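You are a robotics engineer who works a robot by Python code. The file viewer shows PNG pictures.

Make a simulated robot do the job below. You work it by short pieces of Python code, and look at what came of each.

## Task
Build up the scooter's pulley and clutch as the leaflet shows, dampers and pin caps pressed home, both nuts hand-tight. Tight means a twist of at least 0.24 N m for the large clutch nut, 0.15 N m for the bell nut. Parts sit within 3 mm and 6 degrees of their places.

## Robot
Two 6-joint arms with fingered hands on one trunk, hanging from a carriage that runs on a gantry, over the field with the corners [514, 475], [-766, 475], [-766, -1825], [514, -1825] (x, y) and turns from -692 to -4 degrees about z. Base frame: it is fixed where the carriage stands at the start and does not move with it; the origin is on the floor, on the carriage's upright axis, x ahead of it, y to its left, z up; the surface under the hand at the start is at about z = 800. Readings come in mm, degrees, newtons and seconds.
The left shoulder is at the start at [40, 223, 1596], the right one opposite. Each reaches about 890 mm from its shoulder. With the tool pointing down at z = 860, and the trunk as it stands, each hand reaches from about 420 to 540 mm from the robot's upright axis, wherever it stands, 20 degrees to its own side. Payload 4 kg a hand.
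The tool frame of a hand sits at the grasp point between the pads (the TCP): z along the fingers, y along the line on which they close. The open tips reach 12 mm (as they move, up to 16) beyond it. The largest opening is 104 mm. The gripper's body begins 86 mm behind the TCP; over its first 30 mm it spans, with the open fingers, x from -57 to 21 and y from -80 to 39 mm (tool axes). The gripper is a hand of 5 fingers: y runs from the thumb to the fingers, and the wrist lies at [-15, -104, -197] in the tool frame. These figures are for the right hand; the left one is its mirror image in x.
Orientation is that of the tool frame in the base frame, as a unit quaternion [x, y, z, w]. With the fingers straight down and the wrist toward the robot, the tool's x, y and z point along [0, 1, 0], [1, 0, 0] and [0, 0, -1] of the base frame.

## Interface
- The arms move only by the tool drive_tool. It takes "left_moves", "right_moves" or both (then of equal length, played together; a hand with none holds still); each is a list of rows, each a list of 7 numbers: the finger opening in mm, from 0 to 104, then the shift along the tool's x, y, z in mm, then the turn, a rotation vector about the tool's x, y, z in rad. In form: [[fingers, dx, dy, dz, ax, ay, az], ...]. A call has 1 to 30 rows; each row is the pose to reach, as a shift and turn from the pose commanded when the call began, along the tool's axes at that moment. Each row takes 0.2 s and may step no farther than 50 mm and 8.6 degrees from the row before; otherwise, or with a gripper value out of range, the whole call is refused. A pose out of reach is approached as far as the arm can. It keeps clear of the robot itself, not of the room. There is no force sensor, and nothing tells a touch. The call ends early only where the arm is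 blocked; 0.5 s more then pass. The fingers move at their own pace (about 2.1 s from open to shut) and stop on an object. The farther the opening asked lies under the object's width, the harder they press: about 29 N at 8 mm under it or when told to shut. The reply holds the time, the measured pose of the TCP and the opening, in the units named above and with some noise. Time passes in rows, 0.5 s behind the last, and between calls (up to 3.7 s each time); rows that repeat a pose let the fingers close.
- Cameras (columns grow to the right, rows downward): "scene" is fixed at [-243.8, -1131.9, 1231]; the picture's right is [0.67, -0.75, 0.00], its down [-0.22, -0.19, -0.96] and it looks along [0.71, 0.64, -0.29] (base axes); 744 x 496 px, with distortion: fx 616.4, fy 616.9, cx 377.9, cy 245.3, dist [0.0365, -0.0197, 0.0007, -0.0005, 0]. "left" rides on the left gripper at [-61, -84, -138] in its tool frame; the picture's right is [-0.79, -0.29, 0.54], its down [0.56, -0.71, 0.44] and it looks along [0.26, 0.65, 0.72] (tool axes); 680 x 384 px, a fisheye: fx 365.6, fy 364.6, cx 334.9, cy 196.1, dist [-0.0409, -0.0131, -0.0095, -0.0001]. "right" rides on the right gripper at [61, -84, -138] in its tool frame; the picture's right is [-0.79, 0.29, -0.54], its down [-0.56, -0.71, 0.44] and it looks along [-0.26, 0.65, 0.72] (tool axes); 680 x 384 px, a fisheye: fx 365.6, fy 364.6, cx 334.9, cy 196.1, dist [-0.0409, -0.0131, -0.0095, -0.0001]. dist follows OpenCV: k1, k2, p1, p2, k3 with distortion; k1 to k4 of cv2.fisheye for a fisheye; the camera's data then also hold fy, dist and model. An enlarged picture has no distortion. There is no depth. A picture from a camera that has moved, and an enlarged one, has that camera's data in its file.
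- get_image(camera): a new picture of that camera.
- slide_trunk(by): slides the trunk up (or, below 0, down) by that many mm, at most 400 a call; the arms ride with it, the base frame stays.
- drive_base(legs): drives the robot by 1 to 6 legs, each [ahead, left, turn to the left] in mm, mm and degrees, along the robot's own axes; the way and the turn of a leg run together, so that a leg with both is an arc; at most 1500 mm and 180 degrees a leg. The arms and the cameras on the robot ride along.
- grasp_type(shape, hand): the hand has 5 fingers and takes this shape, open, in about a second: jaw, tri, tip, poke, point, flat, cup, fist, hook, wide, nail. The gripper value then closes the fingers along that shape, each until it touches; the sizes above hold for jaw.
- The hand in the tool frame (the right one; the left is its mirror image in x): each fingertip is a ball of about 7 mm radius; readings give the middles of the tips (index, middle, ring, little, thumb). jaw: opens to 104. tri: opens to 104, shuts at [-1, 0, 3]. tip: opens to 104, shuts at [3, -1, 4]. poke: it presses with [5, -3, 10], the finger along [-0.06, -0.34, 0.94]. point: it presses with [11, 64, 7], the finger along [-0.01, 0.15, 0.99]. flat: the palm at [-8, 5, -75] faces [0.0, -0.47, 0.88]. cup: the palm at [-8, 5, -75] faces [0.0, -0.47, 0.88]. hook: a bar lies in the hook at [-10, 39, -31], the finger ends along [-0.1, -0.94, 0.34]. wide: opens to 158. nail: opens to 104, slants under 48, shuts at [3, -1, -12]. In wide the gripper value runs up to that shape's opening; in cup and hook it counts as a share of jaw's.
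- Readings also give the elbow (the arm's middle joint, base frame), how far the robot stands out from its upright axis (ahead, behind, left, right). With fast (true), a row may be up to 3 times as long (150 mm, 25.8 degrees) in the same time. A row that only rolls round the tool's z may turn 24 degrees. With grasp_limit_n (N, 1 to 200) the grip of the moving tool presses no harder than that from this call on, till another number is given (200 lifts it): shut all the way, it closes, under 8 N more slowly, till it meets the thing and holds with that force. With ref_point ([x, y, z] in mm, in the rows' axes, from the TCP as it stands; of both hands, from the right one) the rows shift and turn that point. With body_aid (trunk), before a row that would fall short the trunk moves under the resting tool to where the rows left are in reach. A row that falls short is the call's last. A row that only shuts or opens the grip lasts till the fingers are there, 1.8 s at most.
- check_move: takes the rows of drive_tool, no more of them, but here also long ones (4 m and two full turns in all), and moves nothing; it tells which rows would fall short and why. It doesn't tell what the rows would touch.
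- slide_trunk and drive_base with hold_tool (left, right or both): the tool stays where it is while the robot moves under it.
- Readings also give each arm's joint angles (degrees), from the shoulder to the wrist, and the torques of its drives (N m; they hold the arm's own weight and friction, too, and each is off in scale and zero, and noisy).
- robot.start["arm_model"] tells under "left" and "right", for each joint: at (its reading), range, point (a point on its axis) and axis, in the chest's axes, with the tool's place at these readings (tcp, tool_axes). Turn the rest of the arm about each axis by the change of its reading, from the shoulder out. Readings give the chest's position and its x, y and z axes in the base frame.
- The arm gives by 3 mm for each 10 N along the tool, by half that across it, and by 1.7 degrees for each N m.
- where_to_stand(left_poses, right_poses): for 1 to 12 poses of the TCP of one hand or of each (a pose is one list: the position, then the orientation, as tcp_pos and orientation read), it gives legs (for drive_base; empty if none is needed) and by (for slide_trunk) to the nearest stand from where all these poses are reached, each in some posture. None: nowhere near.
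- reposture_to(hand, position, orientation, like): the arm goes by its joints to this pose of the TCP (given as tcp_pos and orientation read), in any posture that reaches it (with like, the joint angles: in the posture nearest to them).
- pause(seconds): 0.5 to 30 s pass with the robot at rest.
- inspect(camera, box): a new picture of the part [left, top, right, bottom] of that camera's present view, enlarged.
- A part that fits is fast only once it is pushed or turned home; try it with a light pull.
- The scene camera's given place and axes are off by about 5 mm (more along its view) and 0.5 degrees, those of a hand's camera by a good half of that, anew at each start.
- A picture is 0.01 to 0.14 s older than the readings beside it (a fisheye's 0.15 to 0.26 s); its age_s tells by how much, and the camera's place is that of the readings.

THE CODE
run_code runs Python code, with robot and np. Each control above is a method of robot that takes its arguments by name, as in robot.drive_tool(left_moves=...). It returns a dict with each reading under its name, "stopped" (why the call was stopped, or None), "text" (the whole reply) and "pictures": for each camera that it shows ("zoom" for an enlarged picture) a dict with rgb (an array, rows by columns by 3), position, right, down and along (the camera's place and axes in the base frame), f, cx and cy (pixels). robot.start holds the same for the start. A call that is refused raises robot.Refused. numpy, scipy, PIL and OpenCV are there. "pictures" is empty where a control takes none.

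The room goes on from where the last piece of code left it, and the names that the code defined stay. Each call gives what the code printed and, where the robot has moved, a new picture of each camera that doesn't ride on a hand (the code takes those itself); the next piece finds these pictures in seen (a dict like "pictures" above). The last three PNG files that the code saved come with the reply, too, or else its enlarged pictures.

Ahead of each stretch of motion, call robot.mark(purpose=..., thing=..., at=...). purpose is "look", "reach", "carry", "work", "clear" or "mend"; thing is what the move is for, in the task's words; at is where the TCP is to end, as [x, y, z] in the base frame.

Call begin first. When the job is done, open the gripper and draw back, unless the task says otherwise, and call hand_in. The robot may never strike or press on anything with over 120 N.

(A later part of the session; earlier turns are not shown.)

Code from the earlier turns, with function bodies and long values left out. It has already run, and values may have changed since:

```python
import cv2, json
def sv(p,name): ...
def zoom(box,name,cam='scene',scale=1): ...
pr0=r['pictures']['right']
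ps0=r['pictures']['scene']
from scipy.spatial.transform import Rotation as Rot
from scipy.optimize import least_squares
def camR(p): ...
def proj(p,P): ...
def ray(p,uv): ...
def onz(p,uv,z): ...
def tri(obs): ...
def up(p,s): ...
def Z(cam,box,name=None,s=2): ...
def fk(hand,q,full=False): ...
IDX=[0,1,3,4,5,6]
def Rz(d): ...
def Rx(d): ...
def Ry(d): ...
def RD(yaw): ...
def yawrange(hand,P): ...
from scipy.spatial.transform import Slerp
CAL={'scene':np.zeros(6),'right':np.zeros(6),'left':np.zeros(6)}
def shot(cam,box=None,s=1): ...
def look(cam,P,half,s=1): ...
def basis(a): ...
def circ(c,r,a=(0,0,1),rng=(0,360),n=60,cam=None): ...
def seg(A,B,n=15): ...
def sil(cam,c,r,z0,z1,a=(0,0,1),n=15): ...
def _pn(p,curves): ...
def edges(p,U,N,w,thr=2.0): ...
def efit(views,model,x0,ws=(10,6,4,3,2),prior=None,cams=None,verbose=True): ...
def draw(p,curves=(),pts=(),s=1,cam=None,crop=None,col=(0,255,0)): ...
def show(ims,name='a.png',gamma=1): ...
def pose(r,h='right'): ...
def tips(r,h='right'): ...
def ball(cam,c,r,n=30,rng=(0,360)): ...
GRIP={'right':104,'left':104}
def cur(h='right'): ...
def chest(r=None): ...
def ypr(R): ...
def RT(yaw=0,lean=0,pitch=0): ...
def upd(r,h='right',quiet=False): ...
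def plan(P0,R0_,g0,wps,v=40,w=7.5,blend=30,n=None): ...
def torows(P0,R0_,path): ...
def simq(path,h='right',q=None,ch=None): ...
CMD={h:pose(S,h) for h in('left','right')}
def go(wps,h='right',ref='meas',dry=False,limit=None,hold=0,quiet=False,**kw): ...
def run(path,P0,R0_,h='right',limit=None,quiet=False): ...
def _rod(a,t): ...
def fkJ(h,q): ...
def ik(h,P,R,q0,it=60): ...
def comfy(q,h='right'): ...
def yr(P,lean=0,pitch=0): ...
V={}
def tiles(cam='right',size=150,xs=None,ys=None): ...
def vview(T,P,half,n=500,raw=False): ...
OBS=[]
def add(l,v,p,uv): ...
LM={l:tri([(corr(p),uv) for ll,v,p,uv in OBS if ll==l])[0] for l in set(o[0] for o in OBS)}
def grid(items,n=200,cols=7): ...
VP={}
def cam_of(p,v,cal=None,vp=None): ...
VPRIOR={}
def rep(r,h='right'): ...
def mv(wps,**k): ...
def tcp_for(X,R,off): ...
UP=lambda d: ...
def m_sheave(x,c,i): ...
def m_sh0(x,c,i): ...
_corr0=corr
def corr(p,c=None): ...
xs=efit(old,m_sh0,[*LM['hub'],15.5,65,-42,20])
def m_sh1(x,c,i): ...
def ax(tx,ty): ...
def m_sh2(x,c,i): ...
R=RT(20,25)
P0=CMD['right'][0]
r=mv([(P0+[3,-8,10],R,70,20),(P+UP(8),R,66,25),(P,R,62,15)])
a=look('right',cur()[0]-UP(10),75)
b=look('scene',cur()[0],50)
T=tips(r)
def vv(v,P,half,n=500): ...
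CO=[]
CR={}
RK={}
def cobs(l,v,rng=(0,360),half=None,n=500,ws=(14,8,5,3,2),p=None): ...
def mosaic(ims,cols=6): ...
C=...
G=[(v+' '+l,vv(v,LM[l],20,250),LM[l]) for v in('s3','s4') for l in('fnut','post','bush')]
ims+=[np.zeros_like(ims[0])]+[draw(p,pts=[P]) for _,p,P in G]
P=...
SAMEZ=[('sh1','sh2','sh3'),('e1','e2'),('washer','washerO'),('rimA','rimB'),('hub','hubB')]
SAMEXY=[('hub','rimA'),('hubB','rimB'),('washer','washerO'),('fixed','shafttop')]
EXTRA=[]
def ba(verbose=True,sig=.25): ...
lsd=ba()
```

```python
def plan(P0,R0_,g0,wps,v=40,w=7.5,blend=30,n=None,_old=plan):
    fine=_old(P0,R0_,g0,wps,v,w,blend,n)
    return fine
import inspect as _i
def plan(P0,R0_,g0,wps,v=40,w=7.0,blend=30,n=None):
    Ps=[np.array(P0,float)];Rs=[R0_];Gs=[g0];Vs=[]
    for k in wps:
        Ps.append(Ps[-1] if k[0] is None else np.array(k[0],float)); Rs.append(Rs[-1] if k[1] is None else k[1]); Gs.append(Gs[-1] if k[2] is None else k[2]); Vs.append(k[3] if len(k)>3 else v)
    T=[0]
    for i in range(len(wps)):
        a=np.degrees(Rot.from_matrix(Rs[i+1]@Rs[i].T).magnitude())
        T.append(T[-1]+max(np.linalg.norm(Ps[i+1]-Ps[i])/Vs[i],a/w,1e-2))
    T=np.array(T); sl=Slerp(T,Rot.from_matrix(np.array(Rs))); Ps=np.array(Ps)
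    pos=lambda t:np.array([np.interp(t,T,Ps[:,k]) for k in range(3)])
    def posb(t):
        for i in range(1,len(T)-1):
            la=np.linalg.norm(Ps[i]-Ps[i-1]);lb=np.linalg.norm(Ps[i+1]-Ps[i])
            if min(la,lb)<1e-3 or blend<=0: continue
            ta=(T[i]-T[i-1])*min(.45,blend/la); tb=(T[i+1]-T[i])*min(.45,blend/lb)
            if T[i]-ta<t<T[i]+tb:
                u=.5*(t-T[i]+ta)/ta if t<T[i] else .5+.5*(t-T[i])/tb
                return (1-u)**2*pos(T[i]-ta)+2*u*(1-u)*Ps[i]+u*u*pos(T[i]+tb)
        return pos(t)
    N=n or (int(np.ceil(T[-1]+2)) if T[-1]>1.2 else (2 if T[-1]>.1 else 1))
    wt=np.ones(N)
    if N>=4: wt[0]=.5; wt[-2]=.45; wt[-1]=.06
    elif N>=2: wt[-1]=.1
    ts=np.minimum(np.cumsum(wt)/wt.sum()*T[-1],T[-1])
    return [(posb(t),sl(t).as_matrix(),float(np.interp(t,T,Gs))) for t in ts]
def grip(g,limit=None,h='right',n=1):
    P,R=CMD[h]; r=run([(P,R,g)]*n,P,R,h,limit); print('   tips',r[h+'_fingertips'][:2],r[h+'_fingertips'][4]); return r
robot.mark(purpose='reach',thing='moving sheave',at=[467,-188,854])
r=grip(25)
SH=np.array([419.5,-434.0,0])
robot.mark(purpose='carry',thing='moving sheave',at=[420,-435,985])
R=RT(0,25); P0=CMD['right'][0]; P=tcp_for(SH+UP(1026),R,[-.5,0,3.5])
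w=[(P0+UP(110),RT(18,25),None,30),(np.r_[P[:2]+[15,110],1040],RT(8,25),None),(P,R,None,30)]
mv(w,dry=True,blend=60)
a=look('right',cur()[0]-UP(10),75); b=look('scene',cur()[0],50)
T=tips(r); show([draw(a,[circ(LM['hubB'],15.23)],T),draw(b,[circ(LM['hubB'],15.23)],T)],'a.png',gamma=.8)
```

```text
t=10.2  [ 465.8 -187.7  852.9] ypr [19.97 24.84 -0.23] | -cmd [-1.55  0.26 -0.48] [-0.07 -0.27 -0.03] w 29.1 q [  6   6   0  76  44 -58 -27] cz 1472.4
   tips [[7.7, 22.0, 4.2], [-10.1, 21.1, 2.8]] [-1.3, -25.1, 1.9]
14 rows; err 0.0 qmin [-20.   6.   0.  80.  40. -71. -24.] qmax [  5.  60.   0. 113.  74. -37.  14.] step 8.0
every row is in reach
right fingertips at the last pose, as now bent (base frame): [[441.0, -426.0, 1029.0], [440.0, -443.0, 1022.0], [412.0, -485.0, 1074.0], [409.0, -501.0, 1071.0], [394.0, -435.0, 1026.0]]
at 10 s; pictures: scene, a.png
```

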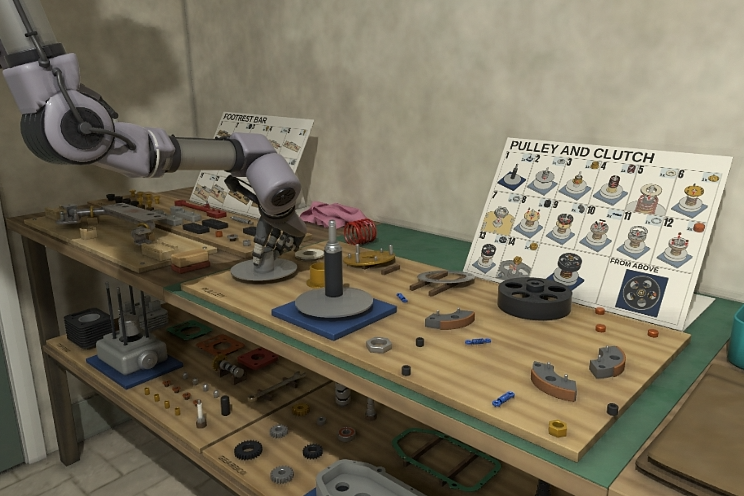

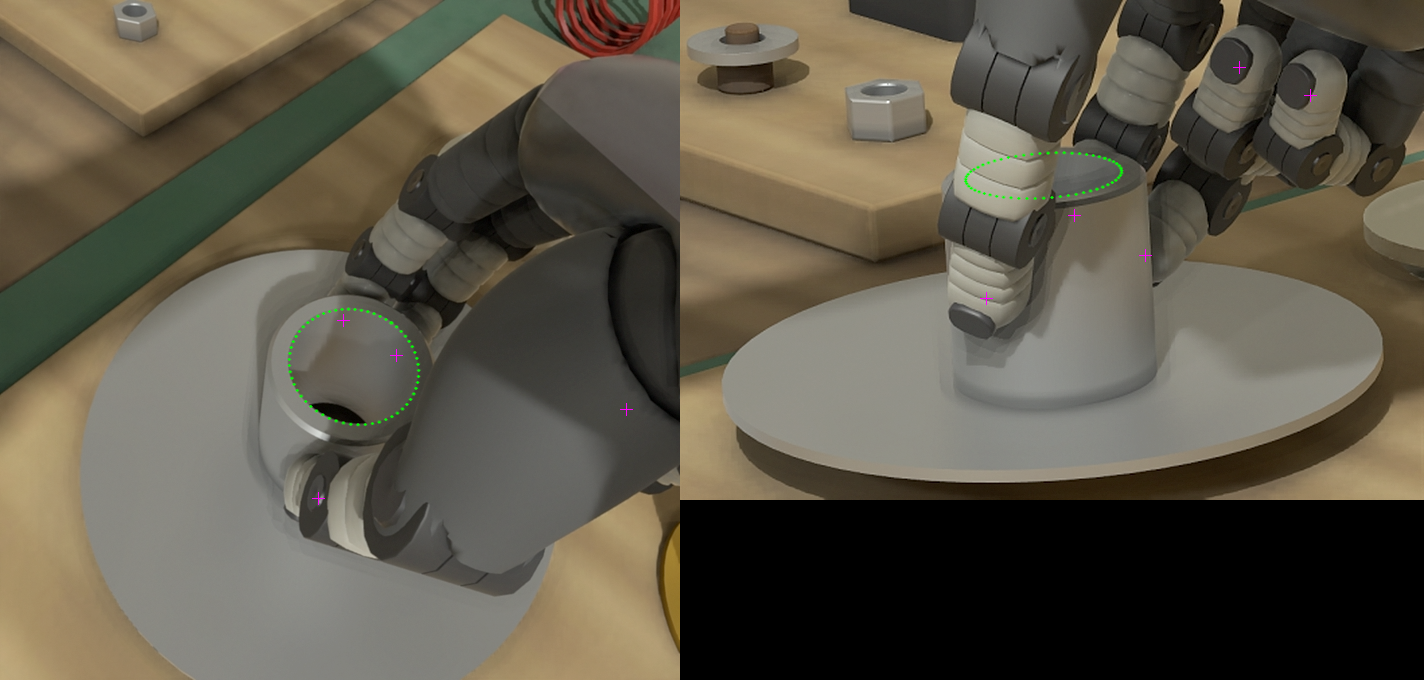

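```python
r=mv(w,blend=60); print(r['right_fingertips'])
Ch=CMD['right'][0]+CMD['right'][1]@(RT(20,25).T@(LM['hubB']-P0))
a=look('right',Ch-UP(20),80); b=look('scene',Ch-UP(45),55)
x=efit([b,a],lambda x,c,i:m_sh3(x,c,i),[*Ch,0,0],ws=(14,10,6,4,3,2)) if False else None
def m_sh3(x,c,i):
    C=np.array(x[:3]); A=ax(*x[3:5]); o=[circ(C-A*38.65,65.11,A,rng=(70,290) if c['cam']=='scene' else (0,360),cam=c,n=120),circ(C,15.25,A)]
    if c['cam']=='scene': o+=sil(c,C,19.96,-36,-4,A)
    return o
x=efit([b,a],m_sh3,[*Ch,0,0],ws=(14,10,6,4,3,2)); print(Ch)
show([draw(a,m_sh3(x,corr(a),1)),draw(b,m_sh3(x,corr(b),0),[LM['shafttop']])],'a.png',gamma=.8)
```

```text
t=13.8  [ 419.4 -435.2 1028.7] ypr [ 0.1  24.91  0.06] | -cmd [-0.1  -0.17 -0.68] [-0.09  0.06  0.1 ] w 29.7 q [-20  60   0 106  74 -37  12] cz 1472.4
[[7.0, 21.9, 3.5], [-10.8, 21.0, 4.0], [-26.6, -5.0, -65.8], [-43.3, -6.7, -70.6], [0.3, -24.8, 3.1]]
fit [ 418.75 -433.47 1042.29    0.28   -1.81] ['69% in, med 0.27', '66% in, med 0.55']
[ 419.19 -432.47 1043.89]
at 14 s; pictures: scene, a.png
```

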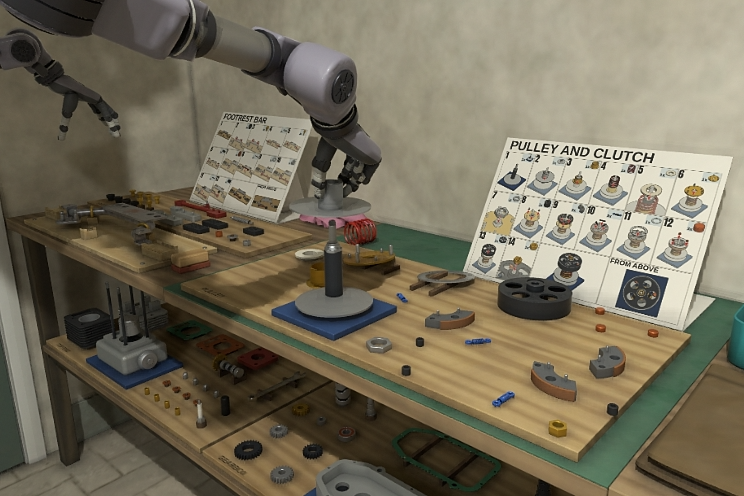

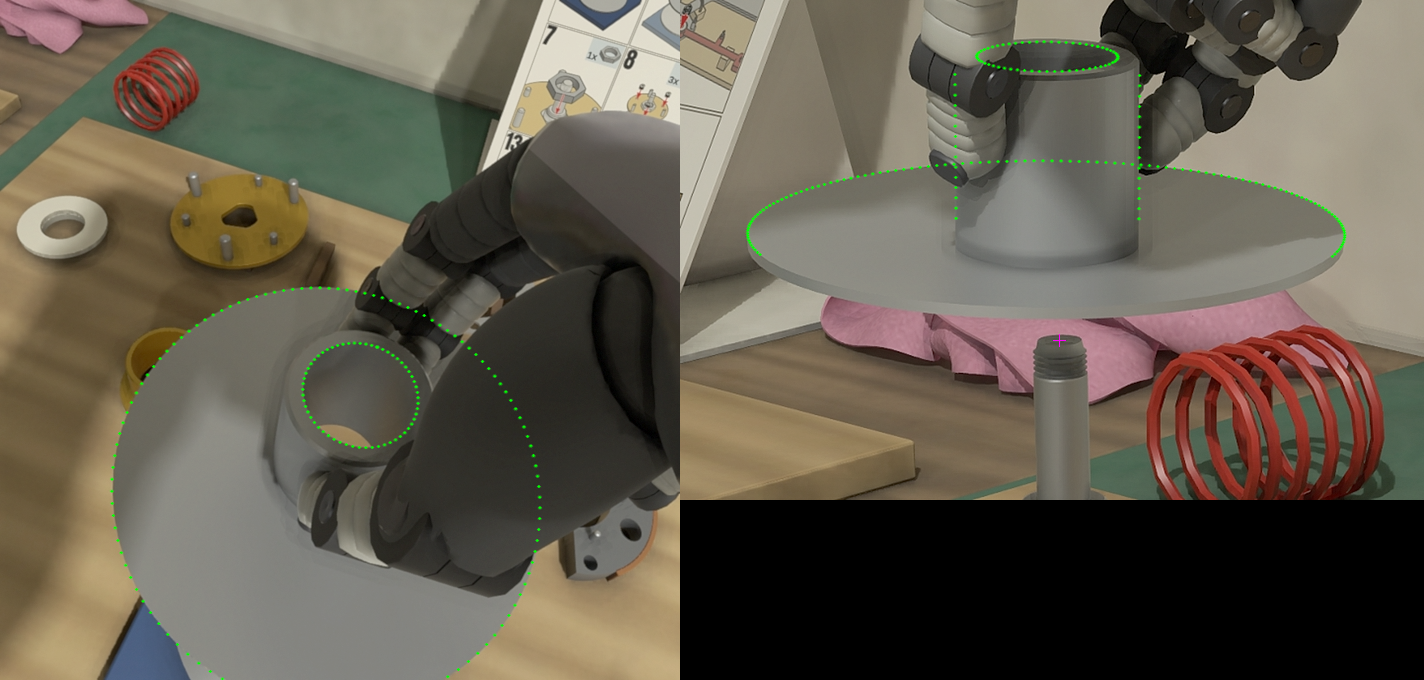

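```python
V['s5']=tiles(xs=[130,260,390],ys=[60,150,234])
sh=[vv('scene0',SH+UP(945),42,900),vv('s0',SH+UP(945),42,700)]
c=corr(sh[0]); im=draw(sh[0])
for z in range(910,986,5):
    u=proj(c,SH+UP(z)+17*np.array(c['right']))[0]; cv2.line(im,(int(u[0]),int(u[1])),(int(u[0])+15,int(u[1])),(255,255,0),1); cv2.putText(im,str(z),(int(u[0])+18,int(u[1])+4),0,.45,(255,255,0),1)
m=lambda x,c,i: sil(c,[x[0],x[1],0],x[2],865,915,n=30)+sil(c,[x[0],x[1],0],x[3],945,965,n=20)
xsft=efit([vv('scene0',SH+UP(920),70,900),vv('s0',SH+UP(920),70,900)],m,[*SH[:2],15,6])
show([im[:,200:750],draw(sh[1])],'a.png',gamma=.8)
def aligned(C,A,Cto,Ato=(0,0,1),dyaw=0):
    "tool pose that brings the held part's point C / axis A to Cto / Ato"
    P,R=CMD['right']; A=np.array(A,float);Ato=np.array(Ato,float); v=np.cross(A,Ato); Rc=Rz(dyaw)@Rot.from_rotvec(v/max(np.linalg.norm(v),1e-9)*np.arctan2(np.linalg.norm(v),A@Ato)).as_matrix()
    return np.array(Cto,float)+Rc@(P-np.array(C,float)),Rc@R
```

```text
fit [ 419.41 -434.13   14.86    6.07] ['97% in, med 0.21', '93% in, med 0.18']
at 14 s; pictures: a.png
```

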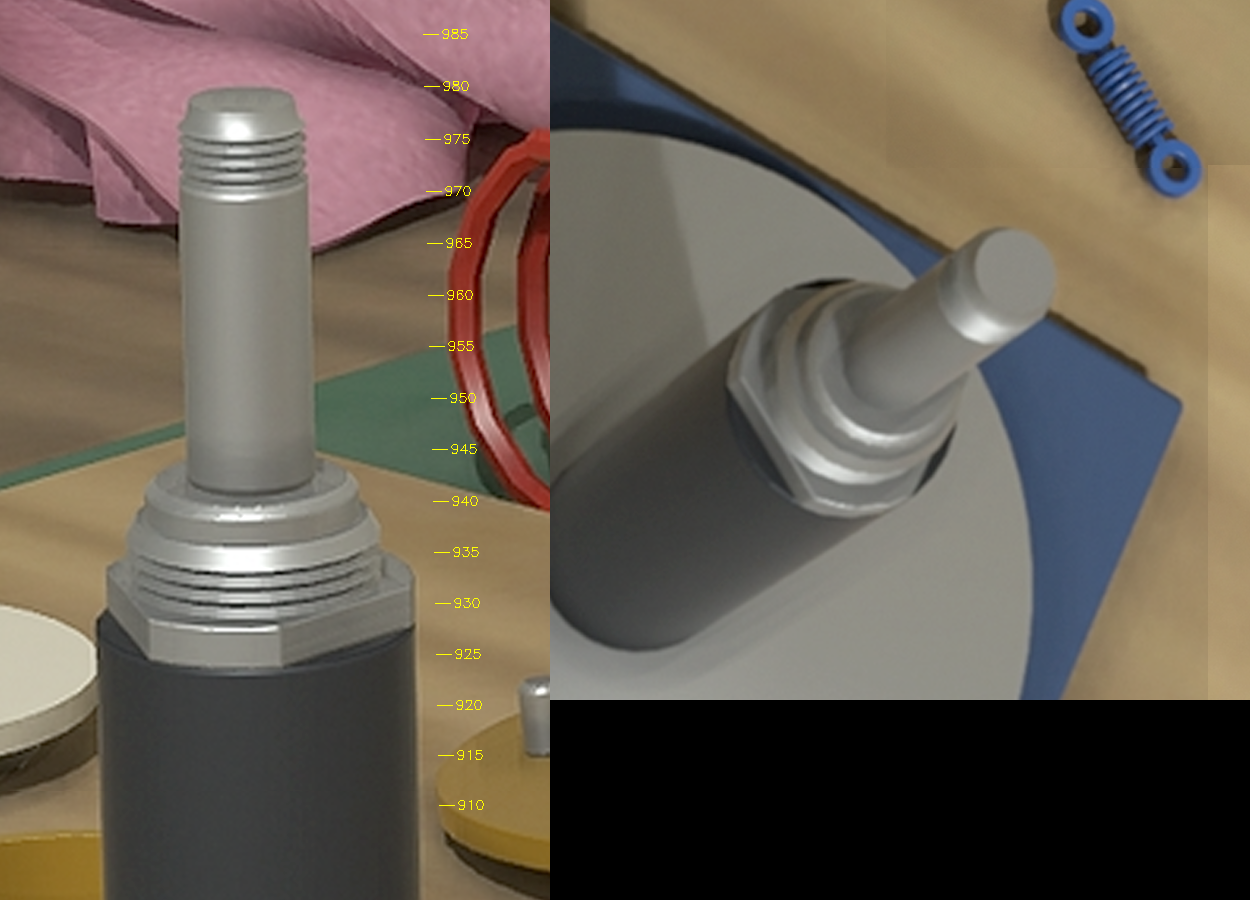

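```python
SH=np.array([419.45,-434.1,0])
P,R=aligned(x[:3],ax(*x[3:5]),SH+UP(987))
r=mv([(P+UP(40),R,None,12),(P,R,None,15)],blend=5)
Ch=SH+UP(987)
a=look('right',Ch-UP(20),75); a2=look('right',Ch-UP(3),22); b=look('scene',Ch-UP(45),55)
x=efit([b,a,a2],m_sh3,[*Ch,0,0],ws=(10,6,4,3,2))
ms=lambda y,c,i:[circ([y[0],y[1],978.6],y[2])]
y=efit([a2],ms,[*SH[:2],5.0],ws=(20,12,6,3,2),prior=[3,3,.1])
show([draw(a2,m_sh3(x,corr(a2),1)+ms(y,0,0),[SH+UP(978.6)]),draw(b,m_sh3(x,corr(b),0),[LM['shafttop']])],'a.png',gamma=.8)
```

```text
t=15.5  [ 420.7 -436.2  974. ] ypr [ 0.09 23.67 -0.35] | -cmd [ 0.44 -0.14 -0.15] [ 0.48 -0.07  0.09] w 29.7 q [-15  48   0  98  70 -42   2] cz 1472.4
fit [ 419.23 -433.26  987.58   -0.54   -0.74] ['50% in, med 0.53', '59% in, med 0.29', '26% in, med 0.19']
fit [ 418.75 -433.96    4.9 ] ['100% in, med 0.22']
at 15 s; pictures: scene, a.png
```

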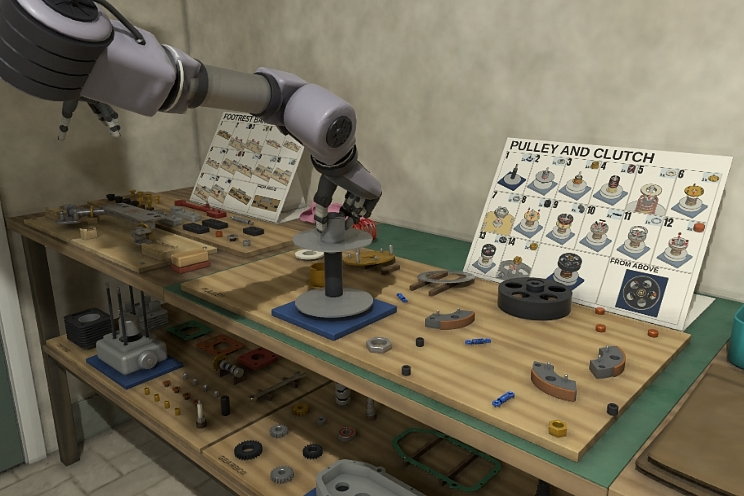

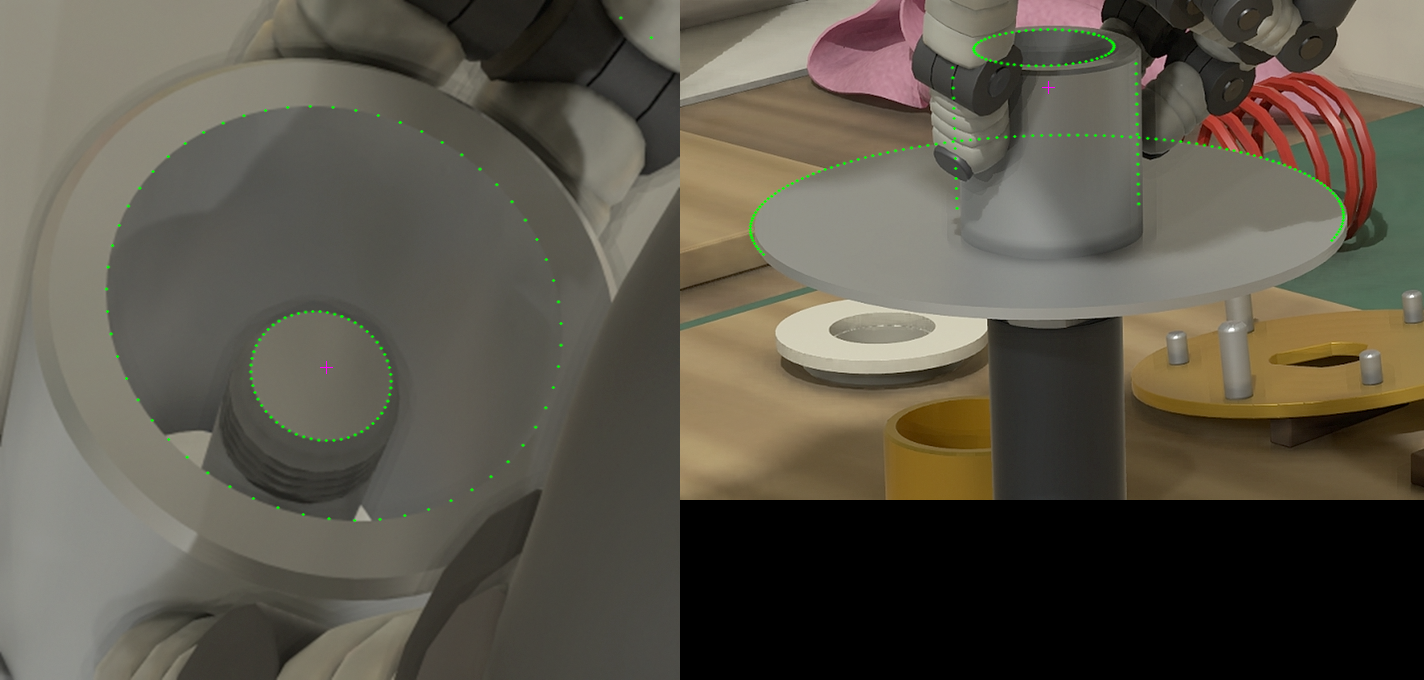

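```python
VS=np.r_[[np.radians(.12)]*3,[.8]*3]
def jfit(views,model,x0,prior=None,ws=(10,6,4,3,2),v0=None):
    "like efit, but the hand camera's pose of this moment is fitted too (model holds the fixed landmarks)"
    n=len(x0); fx=[corr(v) for v in views]; base=[{k:v[k] for k in v if k not in('rgb','sm','mask','vp')} for v in views]
    cams=lambda x,i: fx[i] if views[i]['cam']=='scene' else _corr0(base[i],CAL[views[i]['cam']]+x[n:])
    pr=np.r_[np.full(n,1e3) if prior is None else prior,VS]
    x=efit(views,lambda x,c,i:model(x[:n],c,i),np.r_[x0,np.zeros(6) if v0 is None else v0],ws,pr,cams)
    for v in views:
        if v['cam']!='scene': v['vp']=x[n:]
    return x[:n]
def spindle(c): return [circ(SH+UP(978.6),4.95)]
def m4(x,c,i): return m_sh3(x,c,i)+(spindle(c) if i==2 else [])
x=jfit([b,a,a2],m4,x,ws=(14,10,6,4,3,2))
xb=efit([b],m_sh3,x,ws=(5,3,2))
show([draw(a,m4(x,corr(a),1)),draw(b,m4(x,corr(b),0),[LM['shafttop']])],'a.png',gamma=.8)
print('bottom',x[:3]-ax(*x[3:5])*52-SH)
```

```text
fit [ 420.08 -433.51  987.41   -0.42   -0.91    0.      0.      0.      0.4    -0.33    0.84] ['65% in, med 0.41', '61% in, med 0.21', '35% in, med 0.42']
fit [ 420.12 -433.91  987.54   -0.26   -0.96] ['75% in, med 0.17']
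bottom [  1.01   1.41 935.42]
at 15 s; pictures: a.png
```

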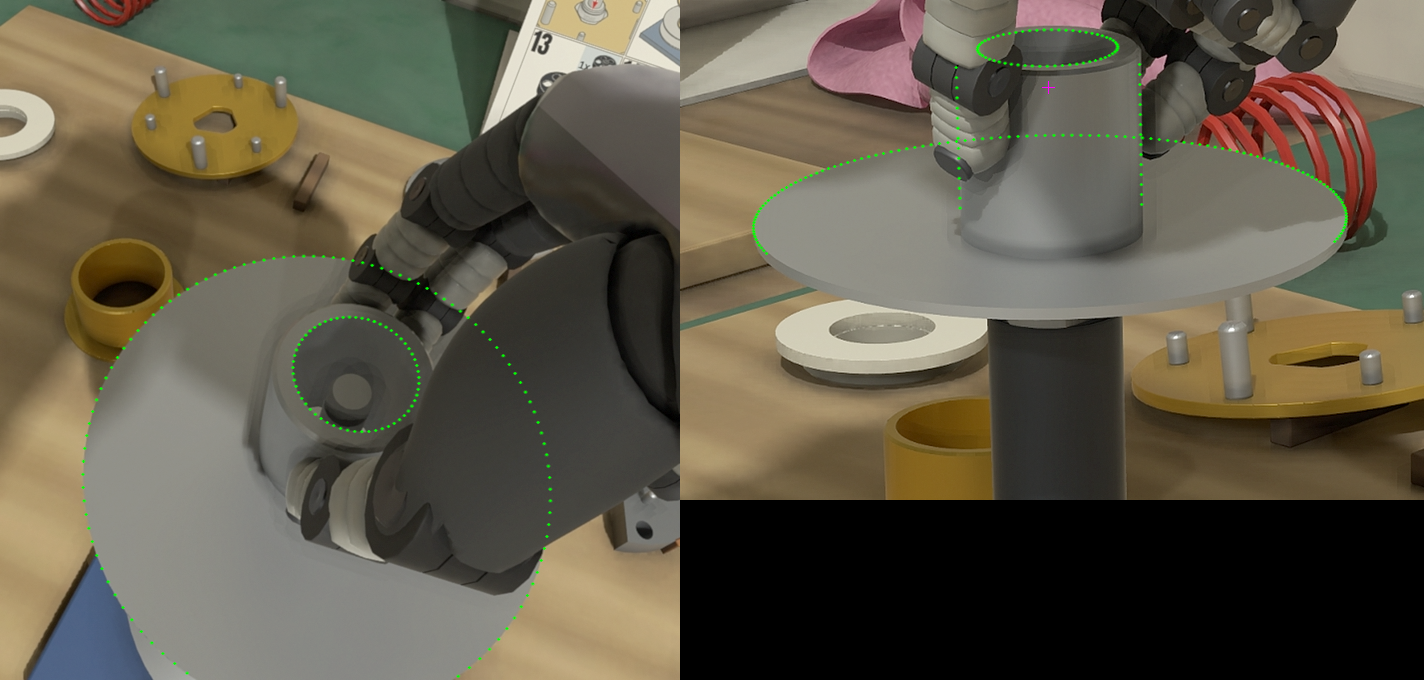

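```python
V['s6']=tiles(xs=[130,260],ys=[20,130,234])
P,R=aligned([420.1,-433.7,987.45],ax(-.35,-.93),SH+UP(986))
r=mv([(P,R,None,1.5),(P-UP(13),R,None,4)],blend=0)
Ch=SH+UP(973)
a=look('right',Ch-UP(20),75); a2=look('right',Ch,22); b=look('scene',Ch-UP(45),55)
x=jfit([b,a,a2],m4,[*Ch,0,0],ws=(20,14,10,6,4,3,2))
show([draw(a2,m4(x,corr(a2),2),s=.7),draw(b,m4(x,corr(b),0),[LM['shafttop']])],'a.png',gamma=.8)
```

```text
t=17.1  [ 420.  -437.5  959. ] ypr [-0.02 22.76 -0.08] | -cmd [ 0.47 -0.82 -0.74] [ 0.5  -0.15 -0.02] w 29.7 q [-14  46   0  96  68 -43   0] cz 1472.4
fit [ 419.45 -433.74  973.15    0.05    0.02    0.      0.     -0.      0.25   -1.52    0.5 ] ['72% in, med 0.16', '62% in, med 0.28', '29% in, med 0.71']
at 17 s; pictures: scene, a.png
```

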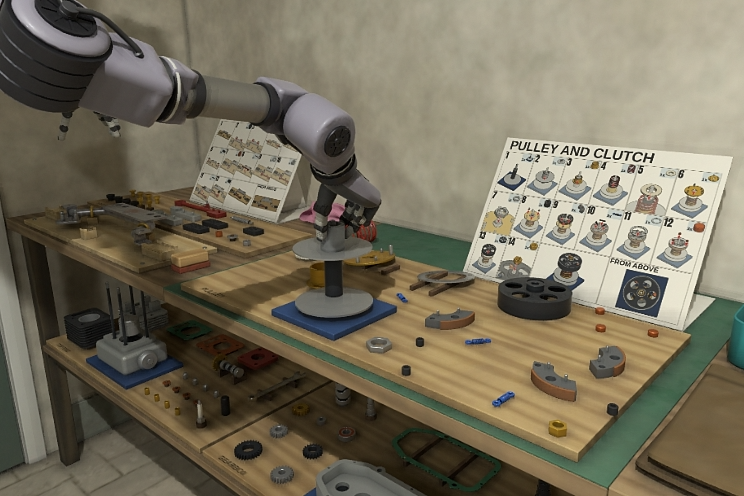

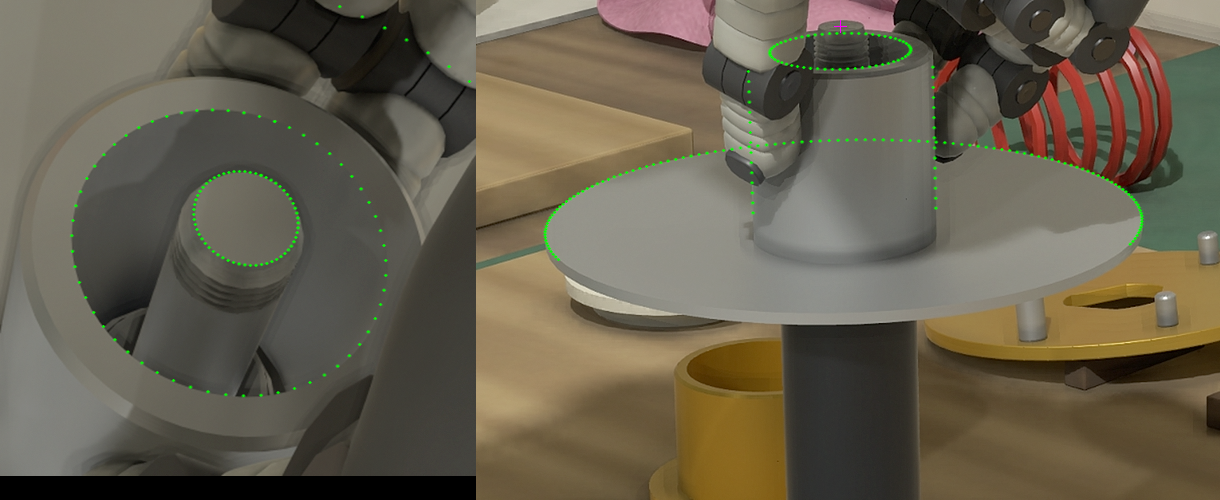

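```python
p=vv('scene0',SH+UP(850),25,500)
zc=efit([p],lambda y,c,i:[circ(SH+UP(y[0]),14.86,rng=(-70,70),cam=c)],[851],ws=(25,15,8,4))[0]
P,R=CMD['right']; d=973.15-(zc+52+0.5); print(d)
r=mv([(P-UP(d-8),R,None,14),(P-UP(d),R,None,5)],blend=0)
Ch=SH+UP(973.15-d); b=look('scene',SH+UP(905),80); a=look('right',SH+UP(930),70)
x=efit([b],m_sh3,[*Ch,0,0],ws=(10,6,4,3,2),prior=[.3,.3,10,1,1])
show([a,draw(b,m_sh3(x,corr(b),0))],'a.png',gamma=.8)
```

```text
fit [852.19] ['100% in, med 0.25']
68.46409825265107
t=19.1  [ 420.3 -436.6  890.2] ypr [ 0.08 22.67 -0.02] | -cmd [ 0.77  0.08 -1.08] [ 0.41 -0.08  0.07] w 29.7 q [ -7  37   0  82  70 -43 -14] cz 1472.4
fit [ 419.27 -433.92  904.48   -0.29    0.15] ['66% in, med 0.12']
at 19 s; pictures: scene, a.png
```

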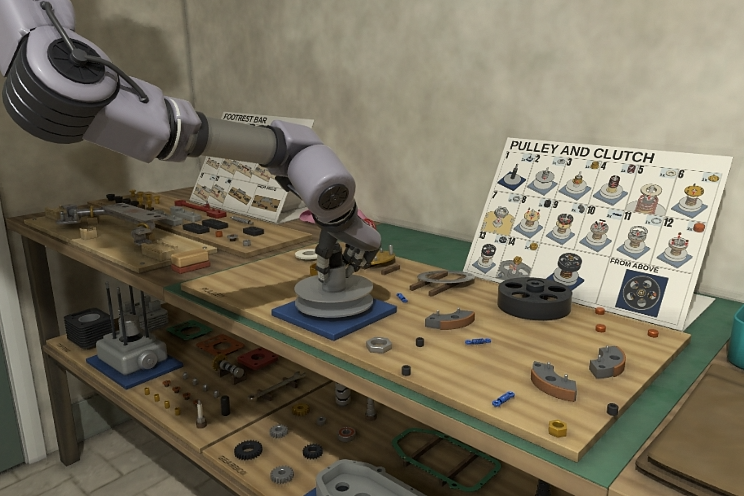

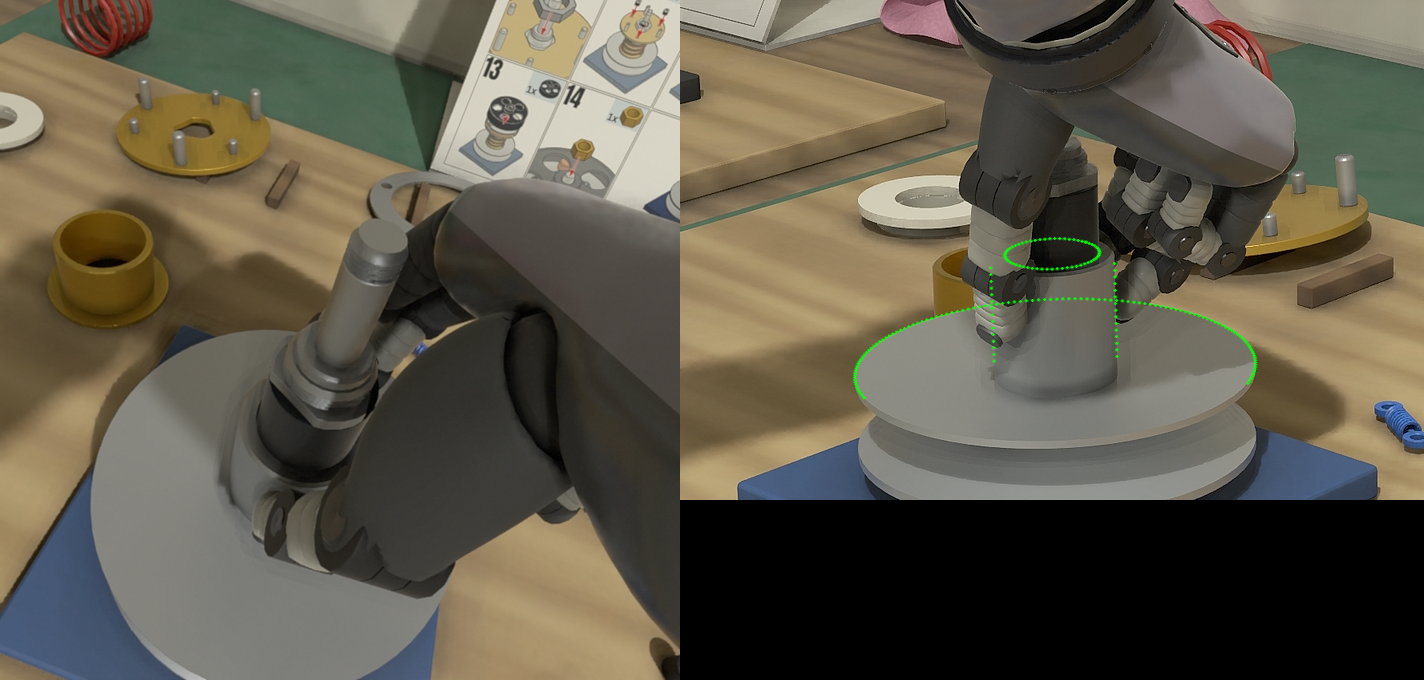

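```python
V['s7']=tiles(xs=[130,260],ys=[20,130,234])+[look('right',SH+UP(930),20),look('right',SH+UP(978),10)]
TLf=tri([(corr(ps0),(508,138)),(corr(pr0),(416.5,34))]); BLf=tri([(corr(ps0),(463,272)),(corr(pr0),(318.5,154))]); print(TLf,BLf)
LEAF=(BLf[0],TLf[0])
HB=[((-15,-104,-197),52),((-15,-85,-170),45),((-15,-55,-130),42),((61,-84,-138),26),((35,-80,-140),22),((5,-42,-85),20),((2,-40,-55),13)]+[((x_,y_,z_),17) for x_ in(5,-20,-42) for y_,z_ in((-5,-105),(25,-85))]+[((x_,38,-50),11) for x_ in(10,-10)]+[((-28,20,-38),11),((-46,16,-44),11),((-30,38,-48),11),((-48,32,-55),11)]
OBST={'spindle':(SH[:2],6,978.6),'sleeve':(SH[:2],15,940),'hub':(SH[:2],20,904),'disc':(SH[:2],66,866),'bell':((672,-668),62,858)}
def clear(path,ch=None,q=None,show_=True):
    Q,E=simq(path,ch=ch,q=q); ch=chest() if ch is None else np.array(ch,float); worst={}
    n=np.cross(LEAF[1]-LEAF[0],[0,1,0]); n/=np.linalg.norm(n); n*=-np.sign(n[0])
    for (P,R,g),q in zip(path,Q):
        pts=fk('right',q,True)[2]+ch
        sp=[(P+R@np.array(c,float),r_,i) for i,(c,r_) in enumerate(HB)]+[(P+R@np.array([x_,s_*(g/2+7),3]),7.5,'tip') for x_,s_ in((9,1),(-10,1),(0,-1))]+[(pts[3]+(pts[5]-pts[3])*t,48 if t<.3 else 42,'arm') for t in np.linspace(0,1,8)]
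        for c,r_,i in sp:
            ds={k:np.hypot(max(np.linalg.norm(c[:2]-o[0])-o[1],0),max(c[2]-o[2],0))-r_ for k,o in OBST.items()}
            ds['table']=c[2]-816-r_; ds['wall']=925-c[0]-r_
            ds['leaf']=np.linalg.norm([max((c-LEAF[0])@n,0),max(c[1]-LEAF[0][1],0),max(c[2]-LEAF[1][2],0)])-r_
            for k,d in ds.items():
                if k not in worst or d<worst[k][0]: worst[k]=(round(d),i)
    if show_: print(len(path),'rows; ik err',E.max().round(1),'q',Q.min(0)[IDX].round(),Q.max(0)[IDX].round(),'step',abs(np.diff(Q,axis=0)).max().round() if len(Q)>1 else 0,{k:v for k,v in worst.items() if v[0]<40})
    return worst
def dry(wps,**kw):
    path=plan(*CMD['right'],GRIP['right'],wps,**kw); clear(path)
    t=robot.check_move(right_moves=torows(*CMD['right'],path[::int(np.ceil(len(path)/29))]+path[-1:]))['text']; print(t.split('\nright fingertips')[0][:400]); return path
def m_col(x,c,i):
    C=np.array(x[:3]); return [circ(C,20.19)]+sil(c,C,x[3],-27,-3)+[circ(C+UP(x[5]),x[4],rng=(-100,100),cam=c)]
vs_=[vv(v,LM['collar']-UP(15),45,600) for v in('s0','s2','scene0')]
xc=efit(vs_,m_col,[*LM['collar'],23,30,-33.5])
show([draw(v,m_col(xc,corr(v),0),s=.6) for v in vs_],'a.png')
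P0,R_=CMD['right']; R=RT(-40,25); P=tcp_for([*LM['collar'][:2],835],R,[-.5,0,3.5])
w=[(P0+[0,-12,35],R_,66,25),(P0+[0,-15,120],RT(-8,24),66),(np.r_[P[:2]+[-25,-25],1005],RT(-30,25),68),(P+UP(60),R,68)]
dry(w+[(P,R,68)]);
```

```text
(array([ 905.08, -464.27, 1065.99]), array([0.04, 0.04])) (array([ 754.  , -465.12,  808.68]), array([0.71, 0.71]))
fit [ 509.51 -308.76  849.85   23.65   31.11  -31.22] ['79% in, med 0.45', '94% in, med 0.26', '47% in, med 0.52']
14 rows; ik err 0.0 q [-19.   4.  68.  -9. -56. -12.] [  2.  53. 109.  70. -27.  57.] step 14.0 {'spindle': (13, 'tip'), 'sleeve': (4, 'tip'), 'hub': (-1, 'tip'), 'disc': (12, 18), 'table': (8, 'tip')}
every row is in reach
at 19 s; pictures: scene, a.png
```

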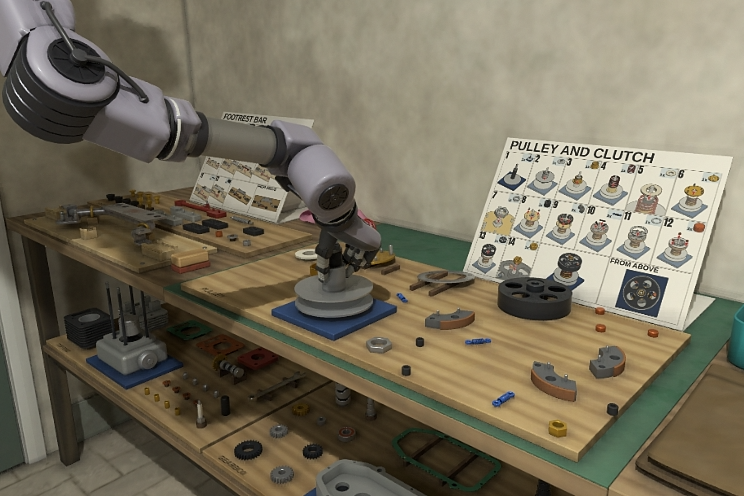

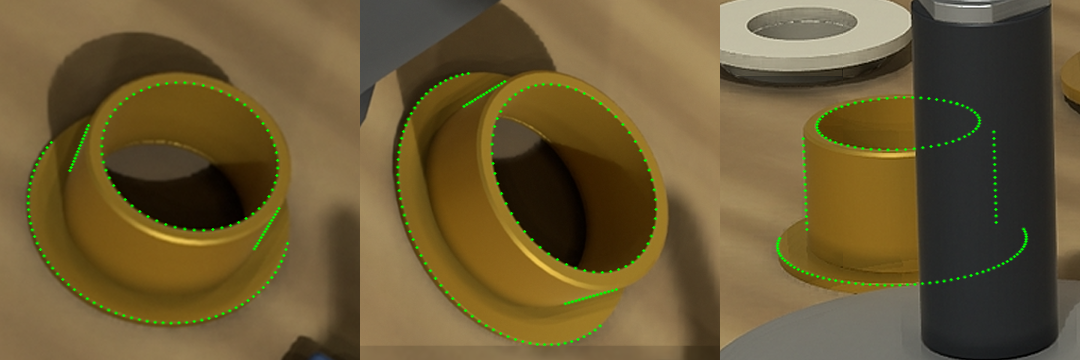

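```python
robot.mark(purpose='clear',thing='moving sheave',at=[420,-450,1010])
r=grip(58,n=2)
R=RT(-40,25); P=tcp_for([*LM['collar'][:2],838],R,[-.5,0,3.5])
robot.mark(purpose='reach',thing='spring collar',at=list(P))
w=[(P0+[0,-12,35],R_,66,25),(P0+[0,-15,120],RT(-8,24),66),(np.r_[P[:2]+[-25,-25],1005],RT(-30,25),68),(P+UP(45),R,68)]
r=mv(w)
a=look('right',LM['collar']-UP(10),45); b=look('scene',SH+[30,50,880],75)
xc2=jfit([a],lambda x,c,i:m_col([*x,23.65,31.11,-31.22],c,i),LM['collar'],prior=[10,10,.1])
x=efit([b],m_sh3,[*SH[:2],904,0,0],ws=(10,6,4,3,2),prior=[.3,.3,10,1,1])
show([draw(a,m_col([*xc2,23.65,31.11,-31.22],corr(a),0)),draw(b,m_sh3(x,corr(b),0))],'a.png',gamma=.8)
```

```text
t=21.5  [ 419.8 -436.9  890. ] ypr [ 0.08 22.67 -0.02] | -cmd [ 0.27 -0.22 -1.28] [ 0.41 -0.08  0.07] w 57.2 q [ -7  37   0  82  70 -43 -15] cz 1472.4
   tips [[9.0, 35.8, 4.2], [-9.7, 35.8, 3.3]] [0.2, -37.9, 3.2]
t=24.6  [ 507.9 -310.8  886.5] ypr [-39.89  25.42   0.1 ] | -cmd [-0.98 -1.28  0.12] [ 0.39 -0.19  0.11] w 69.8 q [ -1   5   0  81  -6 -38  54] cz 1472.4
fit [ 510.14 -309.09  849.79    0.     -0.      0.      0.01   -0.04   -0.05] ['25% in, med 0.48']
fit [ 419.37 -434.    904.33   -0.01   -0.01] ['75% in, med 0.12']
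at 25 s; pictures: scene, a.png
```

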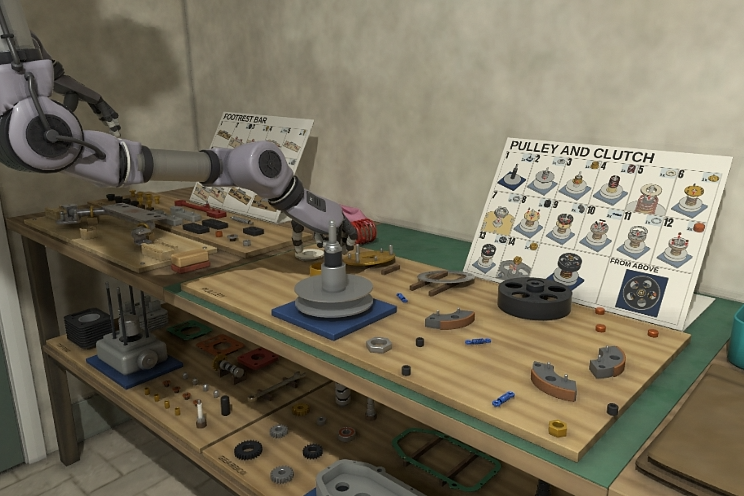

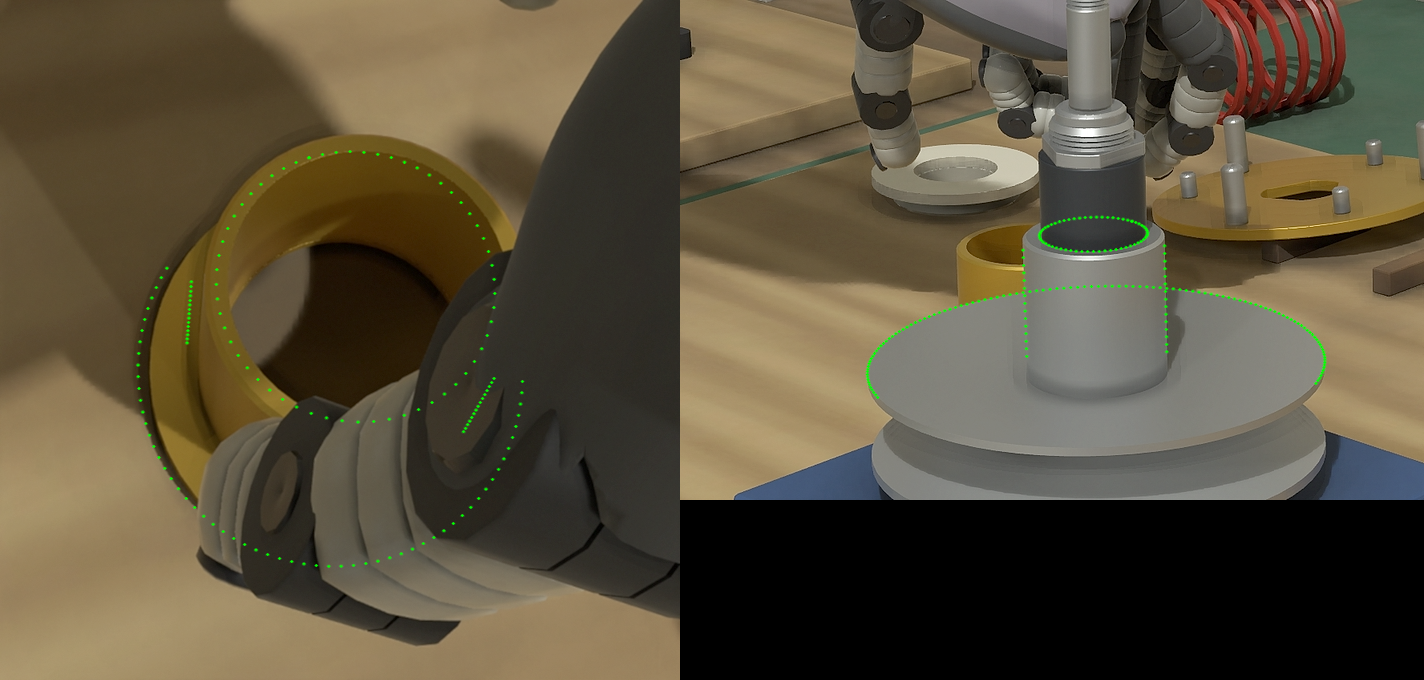

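```python
V['s8']=tiles(xs=[130,260],ys=[20,130,234])
r=mv([(P,R,66,18)])
b=look('scene',LM['collar']-UP(10),40); a=look('right',LM['collar']-UP(10),45)
x=jfit([a,b],lambda x,c,i:m_col([*x,23.65,31.11,-31.22],c,i),LM['collar'],prior=[10,10,.1],ws=(16,10,6,4,3,2))
if np.linalg.norm(x-LM['collar'])<3:
    r=grip(32); Pg,Rg=CMD['right']
    robot.mark(purpose='carry',thing='spring collar',at=[420,-436,892])
    R=RT(0,25); off=Rg.T@(LM['collar']-Pg); P=tcp_for(SH+UP(1030),R,off)
    w=[(Pg+UP(120),RT(-32,25),None,30),(np.r_[P[:2]+[30,50],1030],RT(-12,25),None),(P,R,None,30)]
    dry(w,blend=50); r=mv(w,blend=50)
    Ch=SH+UP(1030); a=look('right',Ch-UP(15),50); b=look('scene',Ch-UP(30),45)
    def m_col2(x,c,i):
        C=np.array(x[:3]); A=ax(*x[3:5]); return [circ(C,20.19,A)]+sil(c,C,23.65,-27,-3,A)+[circ(C-A*31.2,31.11,A,rng=(60,300),cam=c),circ(C-A*33.6,31.11,A,rng=(-60,60),cam=c)]
    x=jfit([b,a],m_col2,[*Ch,0,0],ws=(16,10,6,4,3,2))
    show([draw(a,m_col2(x,corr(a),0)),draw(b,m_col2(x,corr(b),0))],'a.png',gamma=.8)
else: show([a,b])
```

```text
t=25.8  [ 510.2 -309.3  841.4] ypr [-39.79  25.41   0.08] | -cmd [1.32 0.22 0.02] [ 0.37 -0.2   0.21] w 68.5 q [  2   4   0  69  -8 -28  56] cz 1472.4
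fit [ 509.47 -308.86  849.8     0.     -0.      0.     -0.31   -1.21   -0.57] ['51% in, med 0.48', '22% in, med 0.18']
t=27.3  [ 510.3 -309.4  839.9] ypr [-39.87  25.22   0.2 ] | -cmd [ 1.42  0.12 -1.48] [0.3  0.01 0.13] w 37.4 q [  2   4   0  69  -9 -28  56] cz 1472.4
   tips [[7.9, 24.4, 4.0], [-10.7, 25.6, 4.3]] [0.0, -29.0, 3.3]
11 rows; ik err 0.0 q [-19.   4.  73.  -7. -54.  10.] [  1.  58. 110.  74. -31.  53.] step 15.0 {'spindle': (33, 'tip'), 'disc': (18, 16), 'table': (26, 'tip')}
every row is in reach
t=30.0  [ 419.7 -435.2 1021.1] ypr [-0.13 25.07 -0.22] | -cmd [ 0.25 -0.07 -0.49] [ 0.07 -0.22 -0.13] w 35.7 q [-20  58   0 105  74 -37  10] cz 1472.4
fit [ 421.86 -434.75 1029.7     2.84   -1.57    0.      0.     -0.      0.14   -0.84   -0.28] ['47% in, med 0.73', '23% in, med 0.87']
at 30 s; pictures: scene, a.png
```

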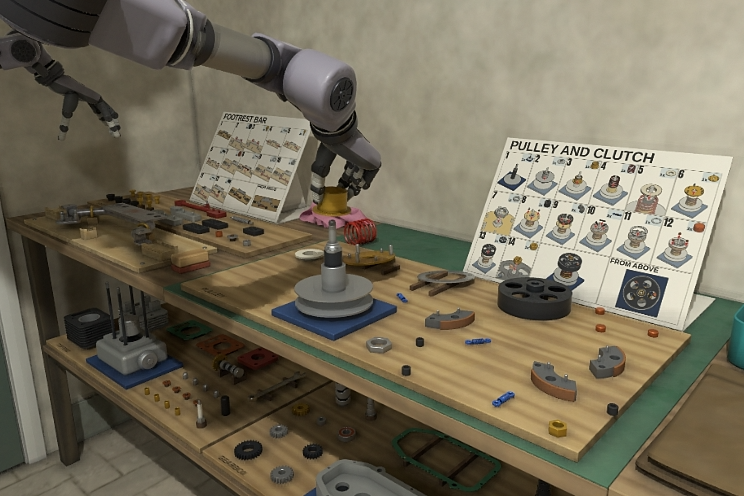

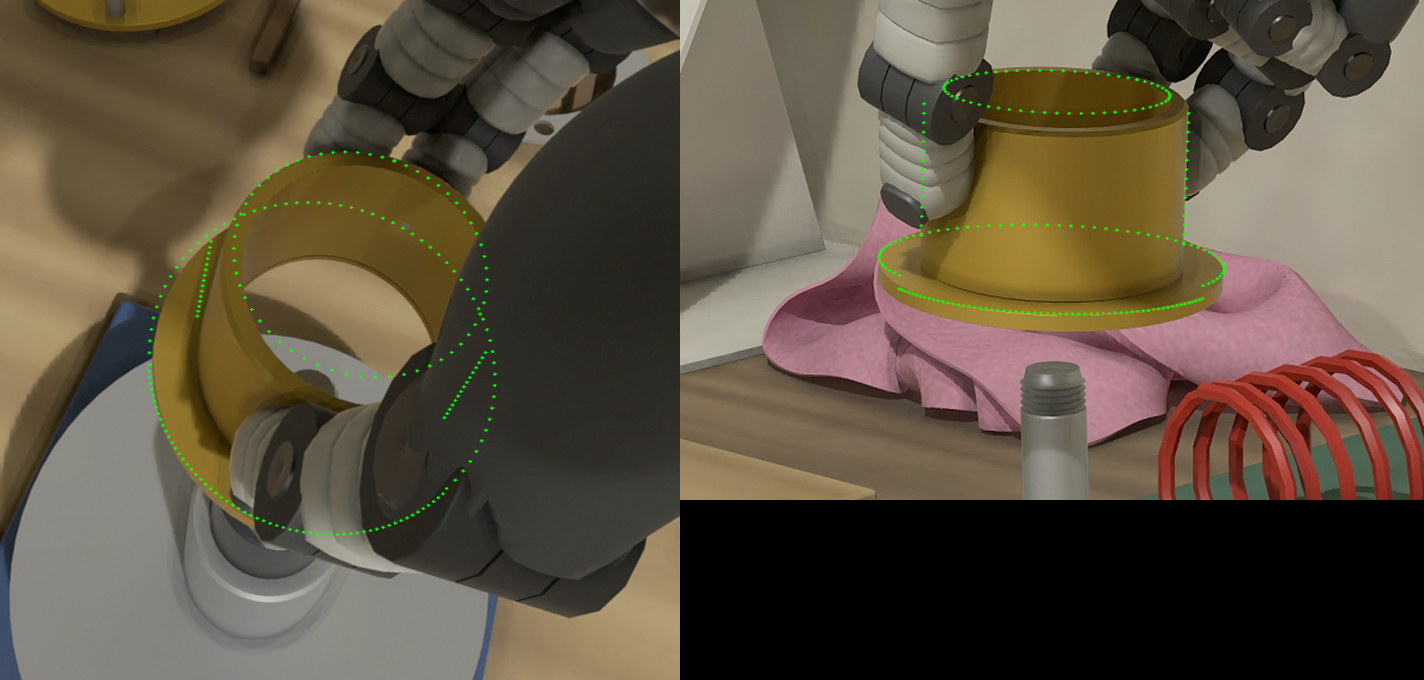

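```python
def pfit(clk,model,x0,prior=None):
    "clk: (view, curve index, uv): bring those curves through the clicked points"
    x0=np.array(x0,float); sig=np.full(len(x0),1e3) if prior is None else np.array(prior,float)
    def f(x):
        o=[]
        for i,v,k,uv in clk:
            c=corr(v); U=proj(c,model(x,c,i)[k])
            if len(U)==1: o+=list(U[0]-uv); continue
            A,B=U[:-1],U[1:]; d=B-A; t=np.clip(((uv-A)*d).sum(1)/np.maximum((d*d).sum(1),1e-9),0,1); e=A+t[:,None]*d-uv; j=np.linalg.norm(e,axis=1).argmin(); o+=list(e[j])
        return np.r_[o,(x-x0)/sig*2]
    s=least_squares(f,x0,x_scale='jac'); print('pfit',s.x,'rms',np.sqrt(np.mean(s.fun**2)).round(1)); return s.x
def m_col2(x,c,i):
    C=np.array(x[:3]); A=ax(*x[3:5]); sc=c['cam']=='scene'
    return [circ(C,20.19,A),circ(C-A*30.6,31.11,A,rng=(55,105) if sc else (-130,-20),cam=c,n=20),circ(C-A*30.6,31.11,A,rng=(-105,-55) if sc else (-130,-20),cam=c,n=20),circ(C-A*33.6,31.11,A,rng=(-70,70),cam=c),circ(C,22.9,A,rng=(100,260),cam=c)]+sil(c,C,23.65,-27,-3,A)
a.pop('vp',None)
x=pfit([(0,b,0,(490,97)),(0,b,0,(380,72)),(0,b,0,(400,121)),(0,b,3,(370,330)),(0,b,6,(506,200)),(0,b,6,(503,260)),(1,a,0,(350,167)),(1,a,4,(350,152)),(1,a,2,(152,360))],m_col2,[*Ch,0,0])
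x=jfit([b,a],m_col2,x,ws=(6,4,3,2))
show([draw(a,m_col2(x,corr(a),0)),draw(b,m_col2(x,corr(b),0))],'a.png',gamma=.8)
```

```text
pfit [ 419.35 -439.18 1029.47    3.94   -6.07] rms 1.7
fit [ 418.35 -438.08 1029.26   -0.21   -4.06    0.     -0.      0.      0.7    -0.03    0.08] ['77% in, med 0.41', '52% in, med 0.45']
at 30 s; pictures: a.png
```

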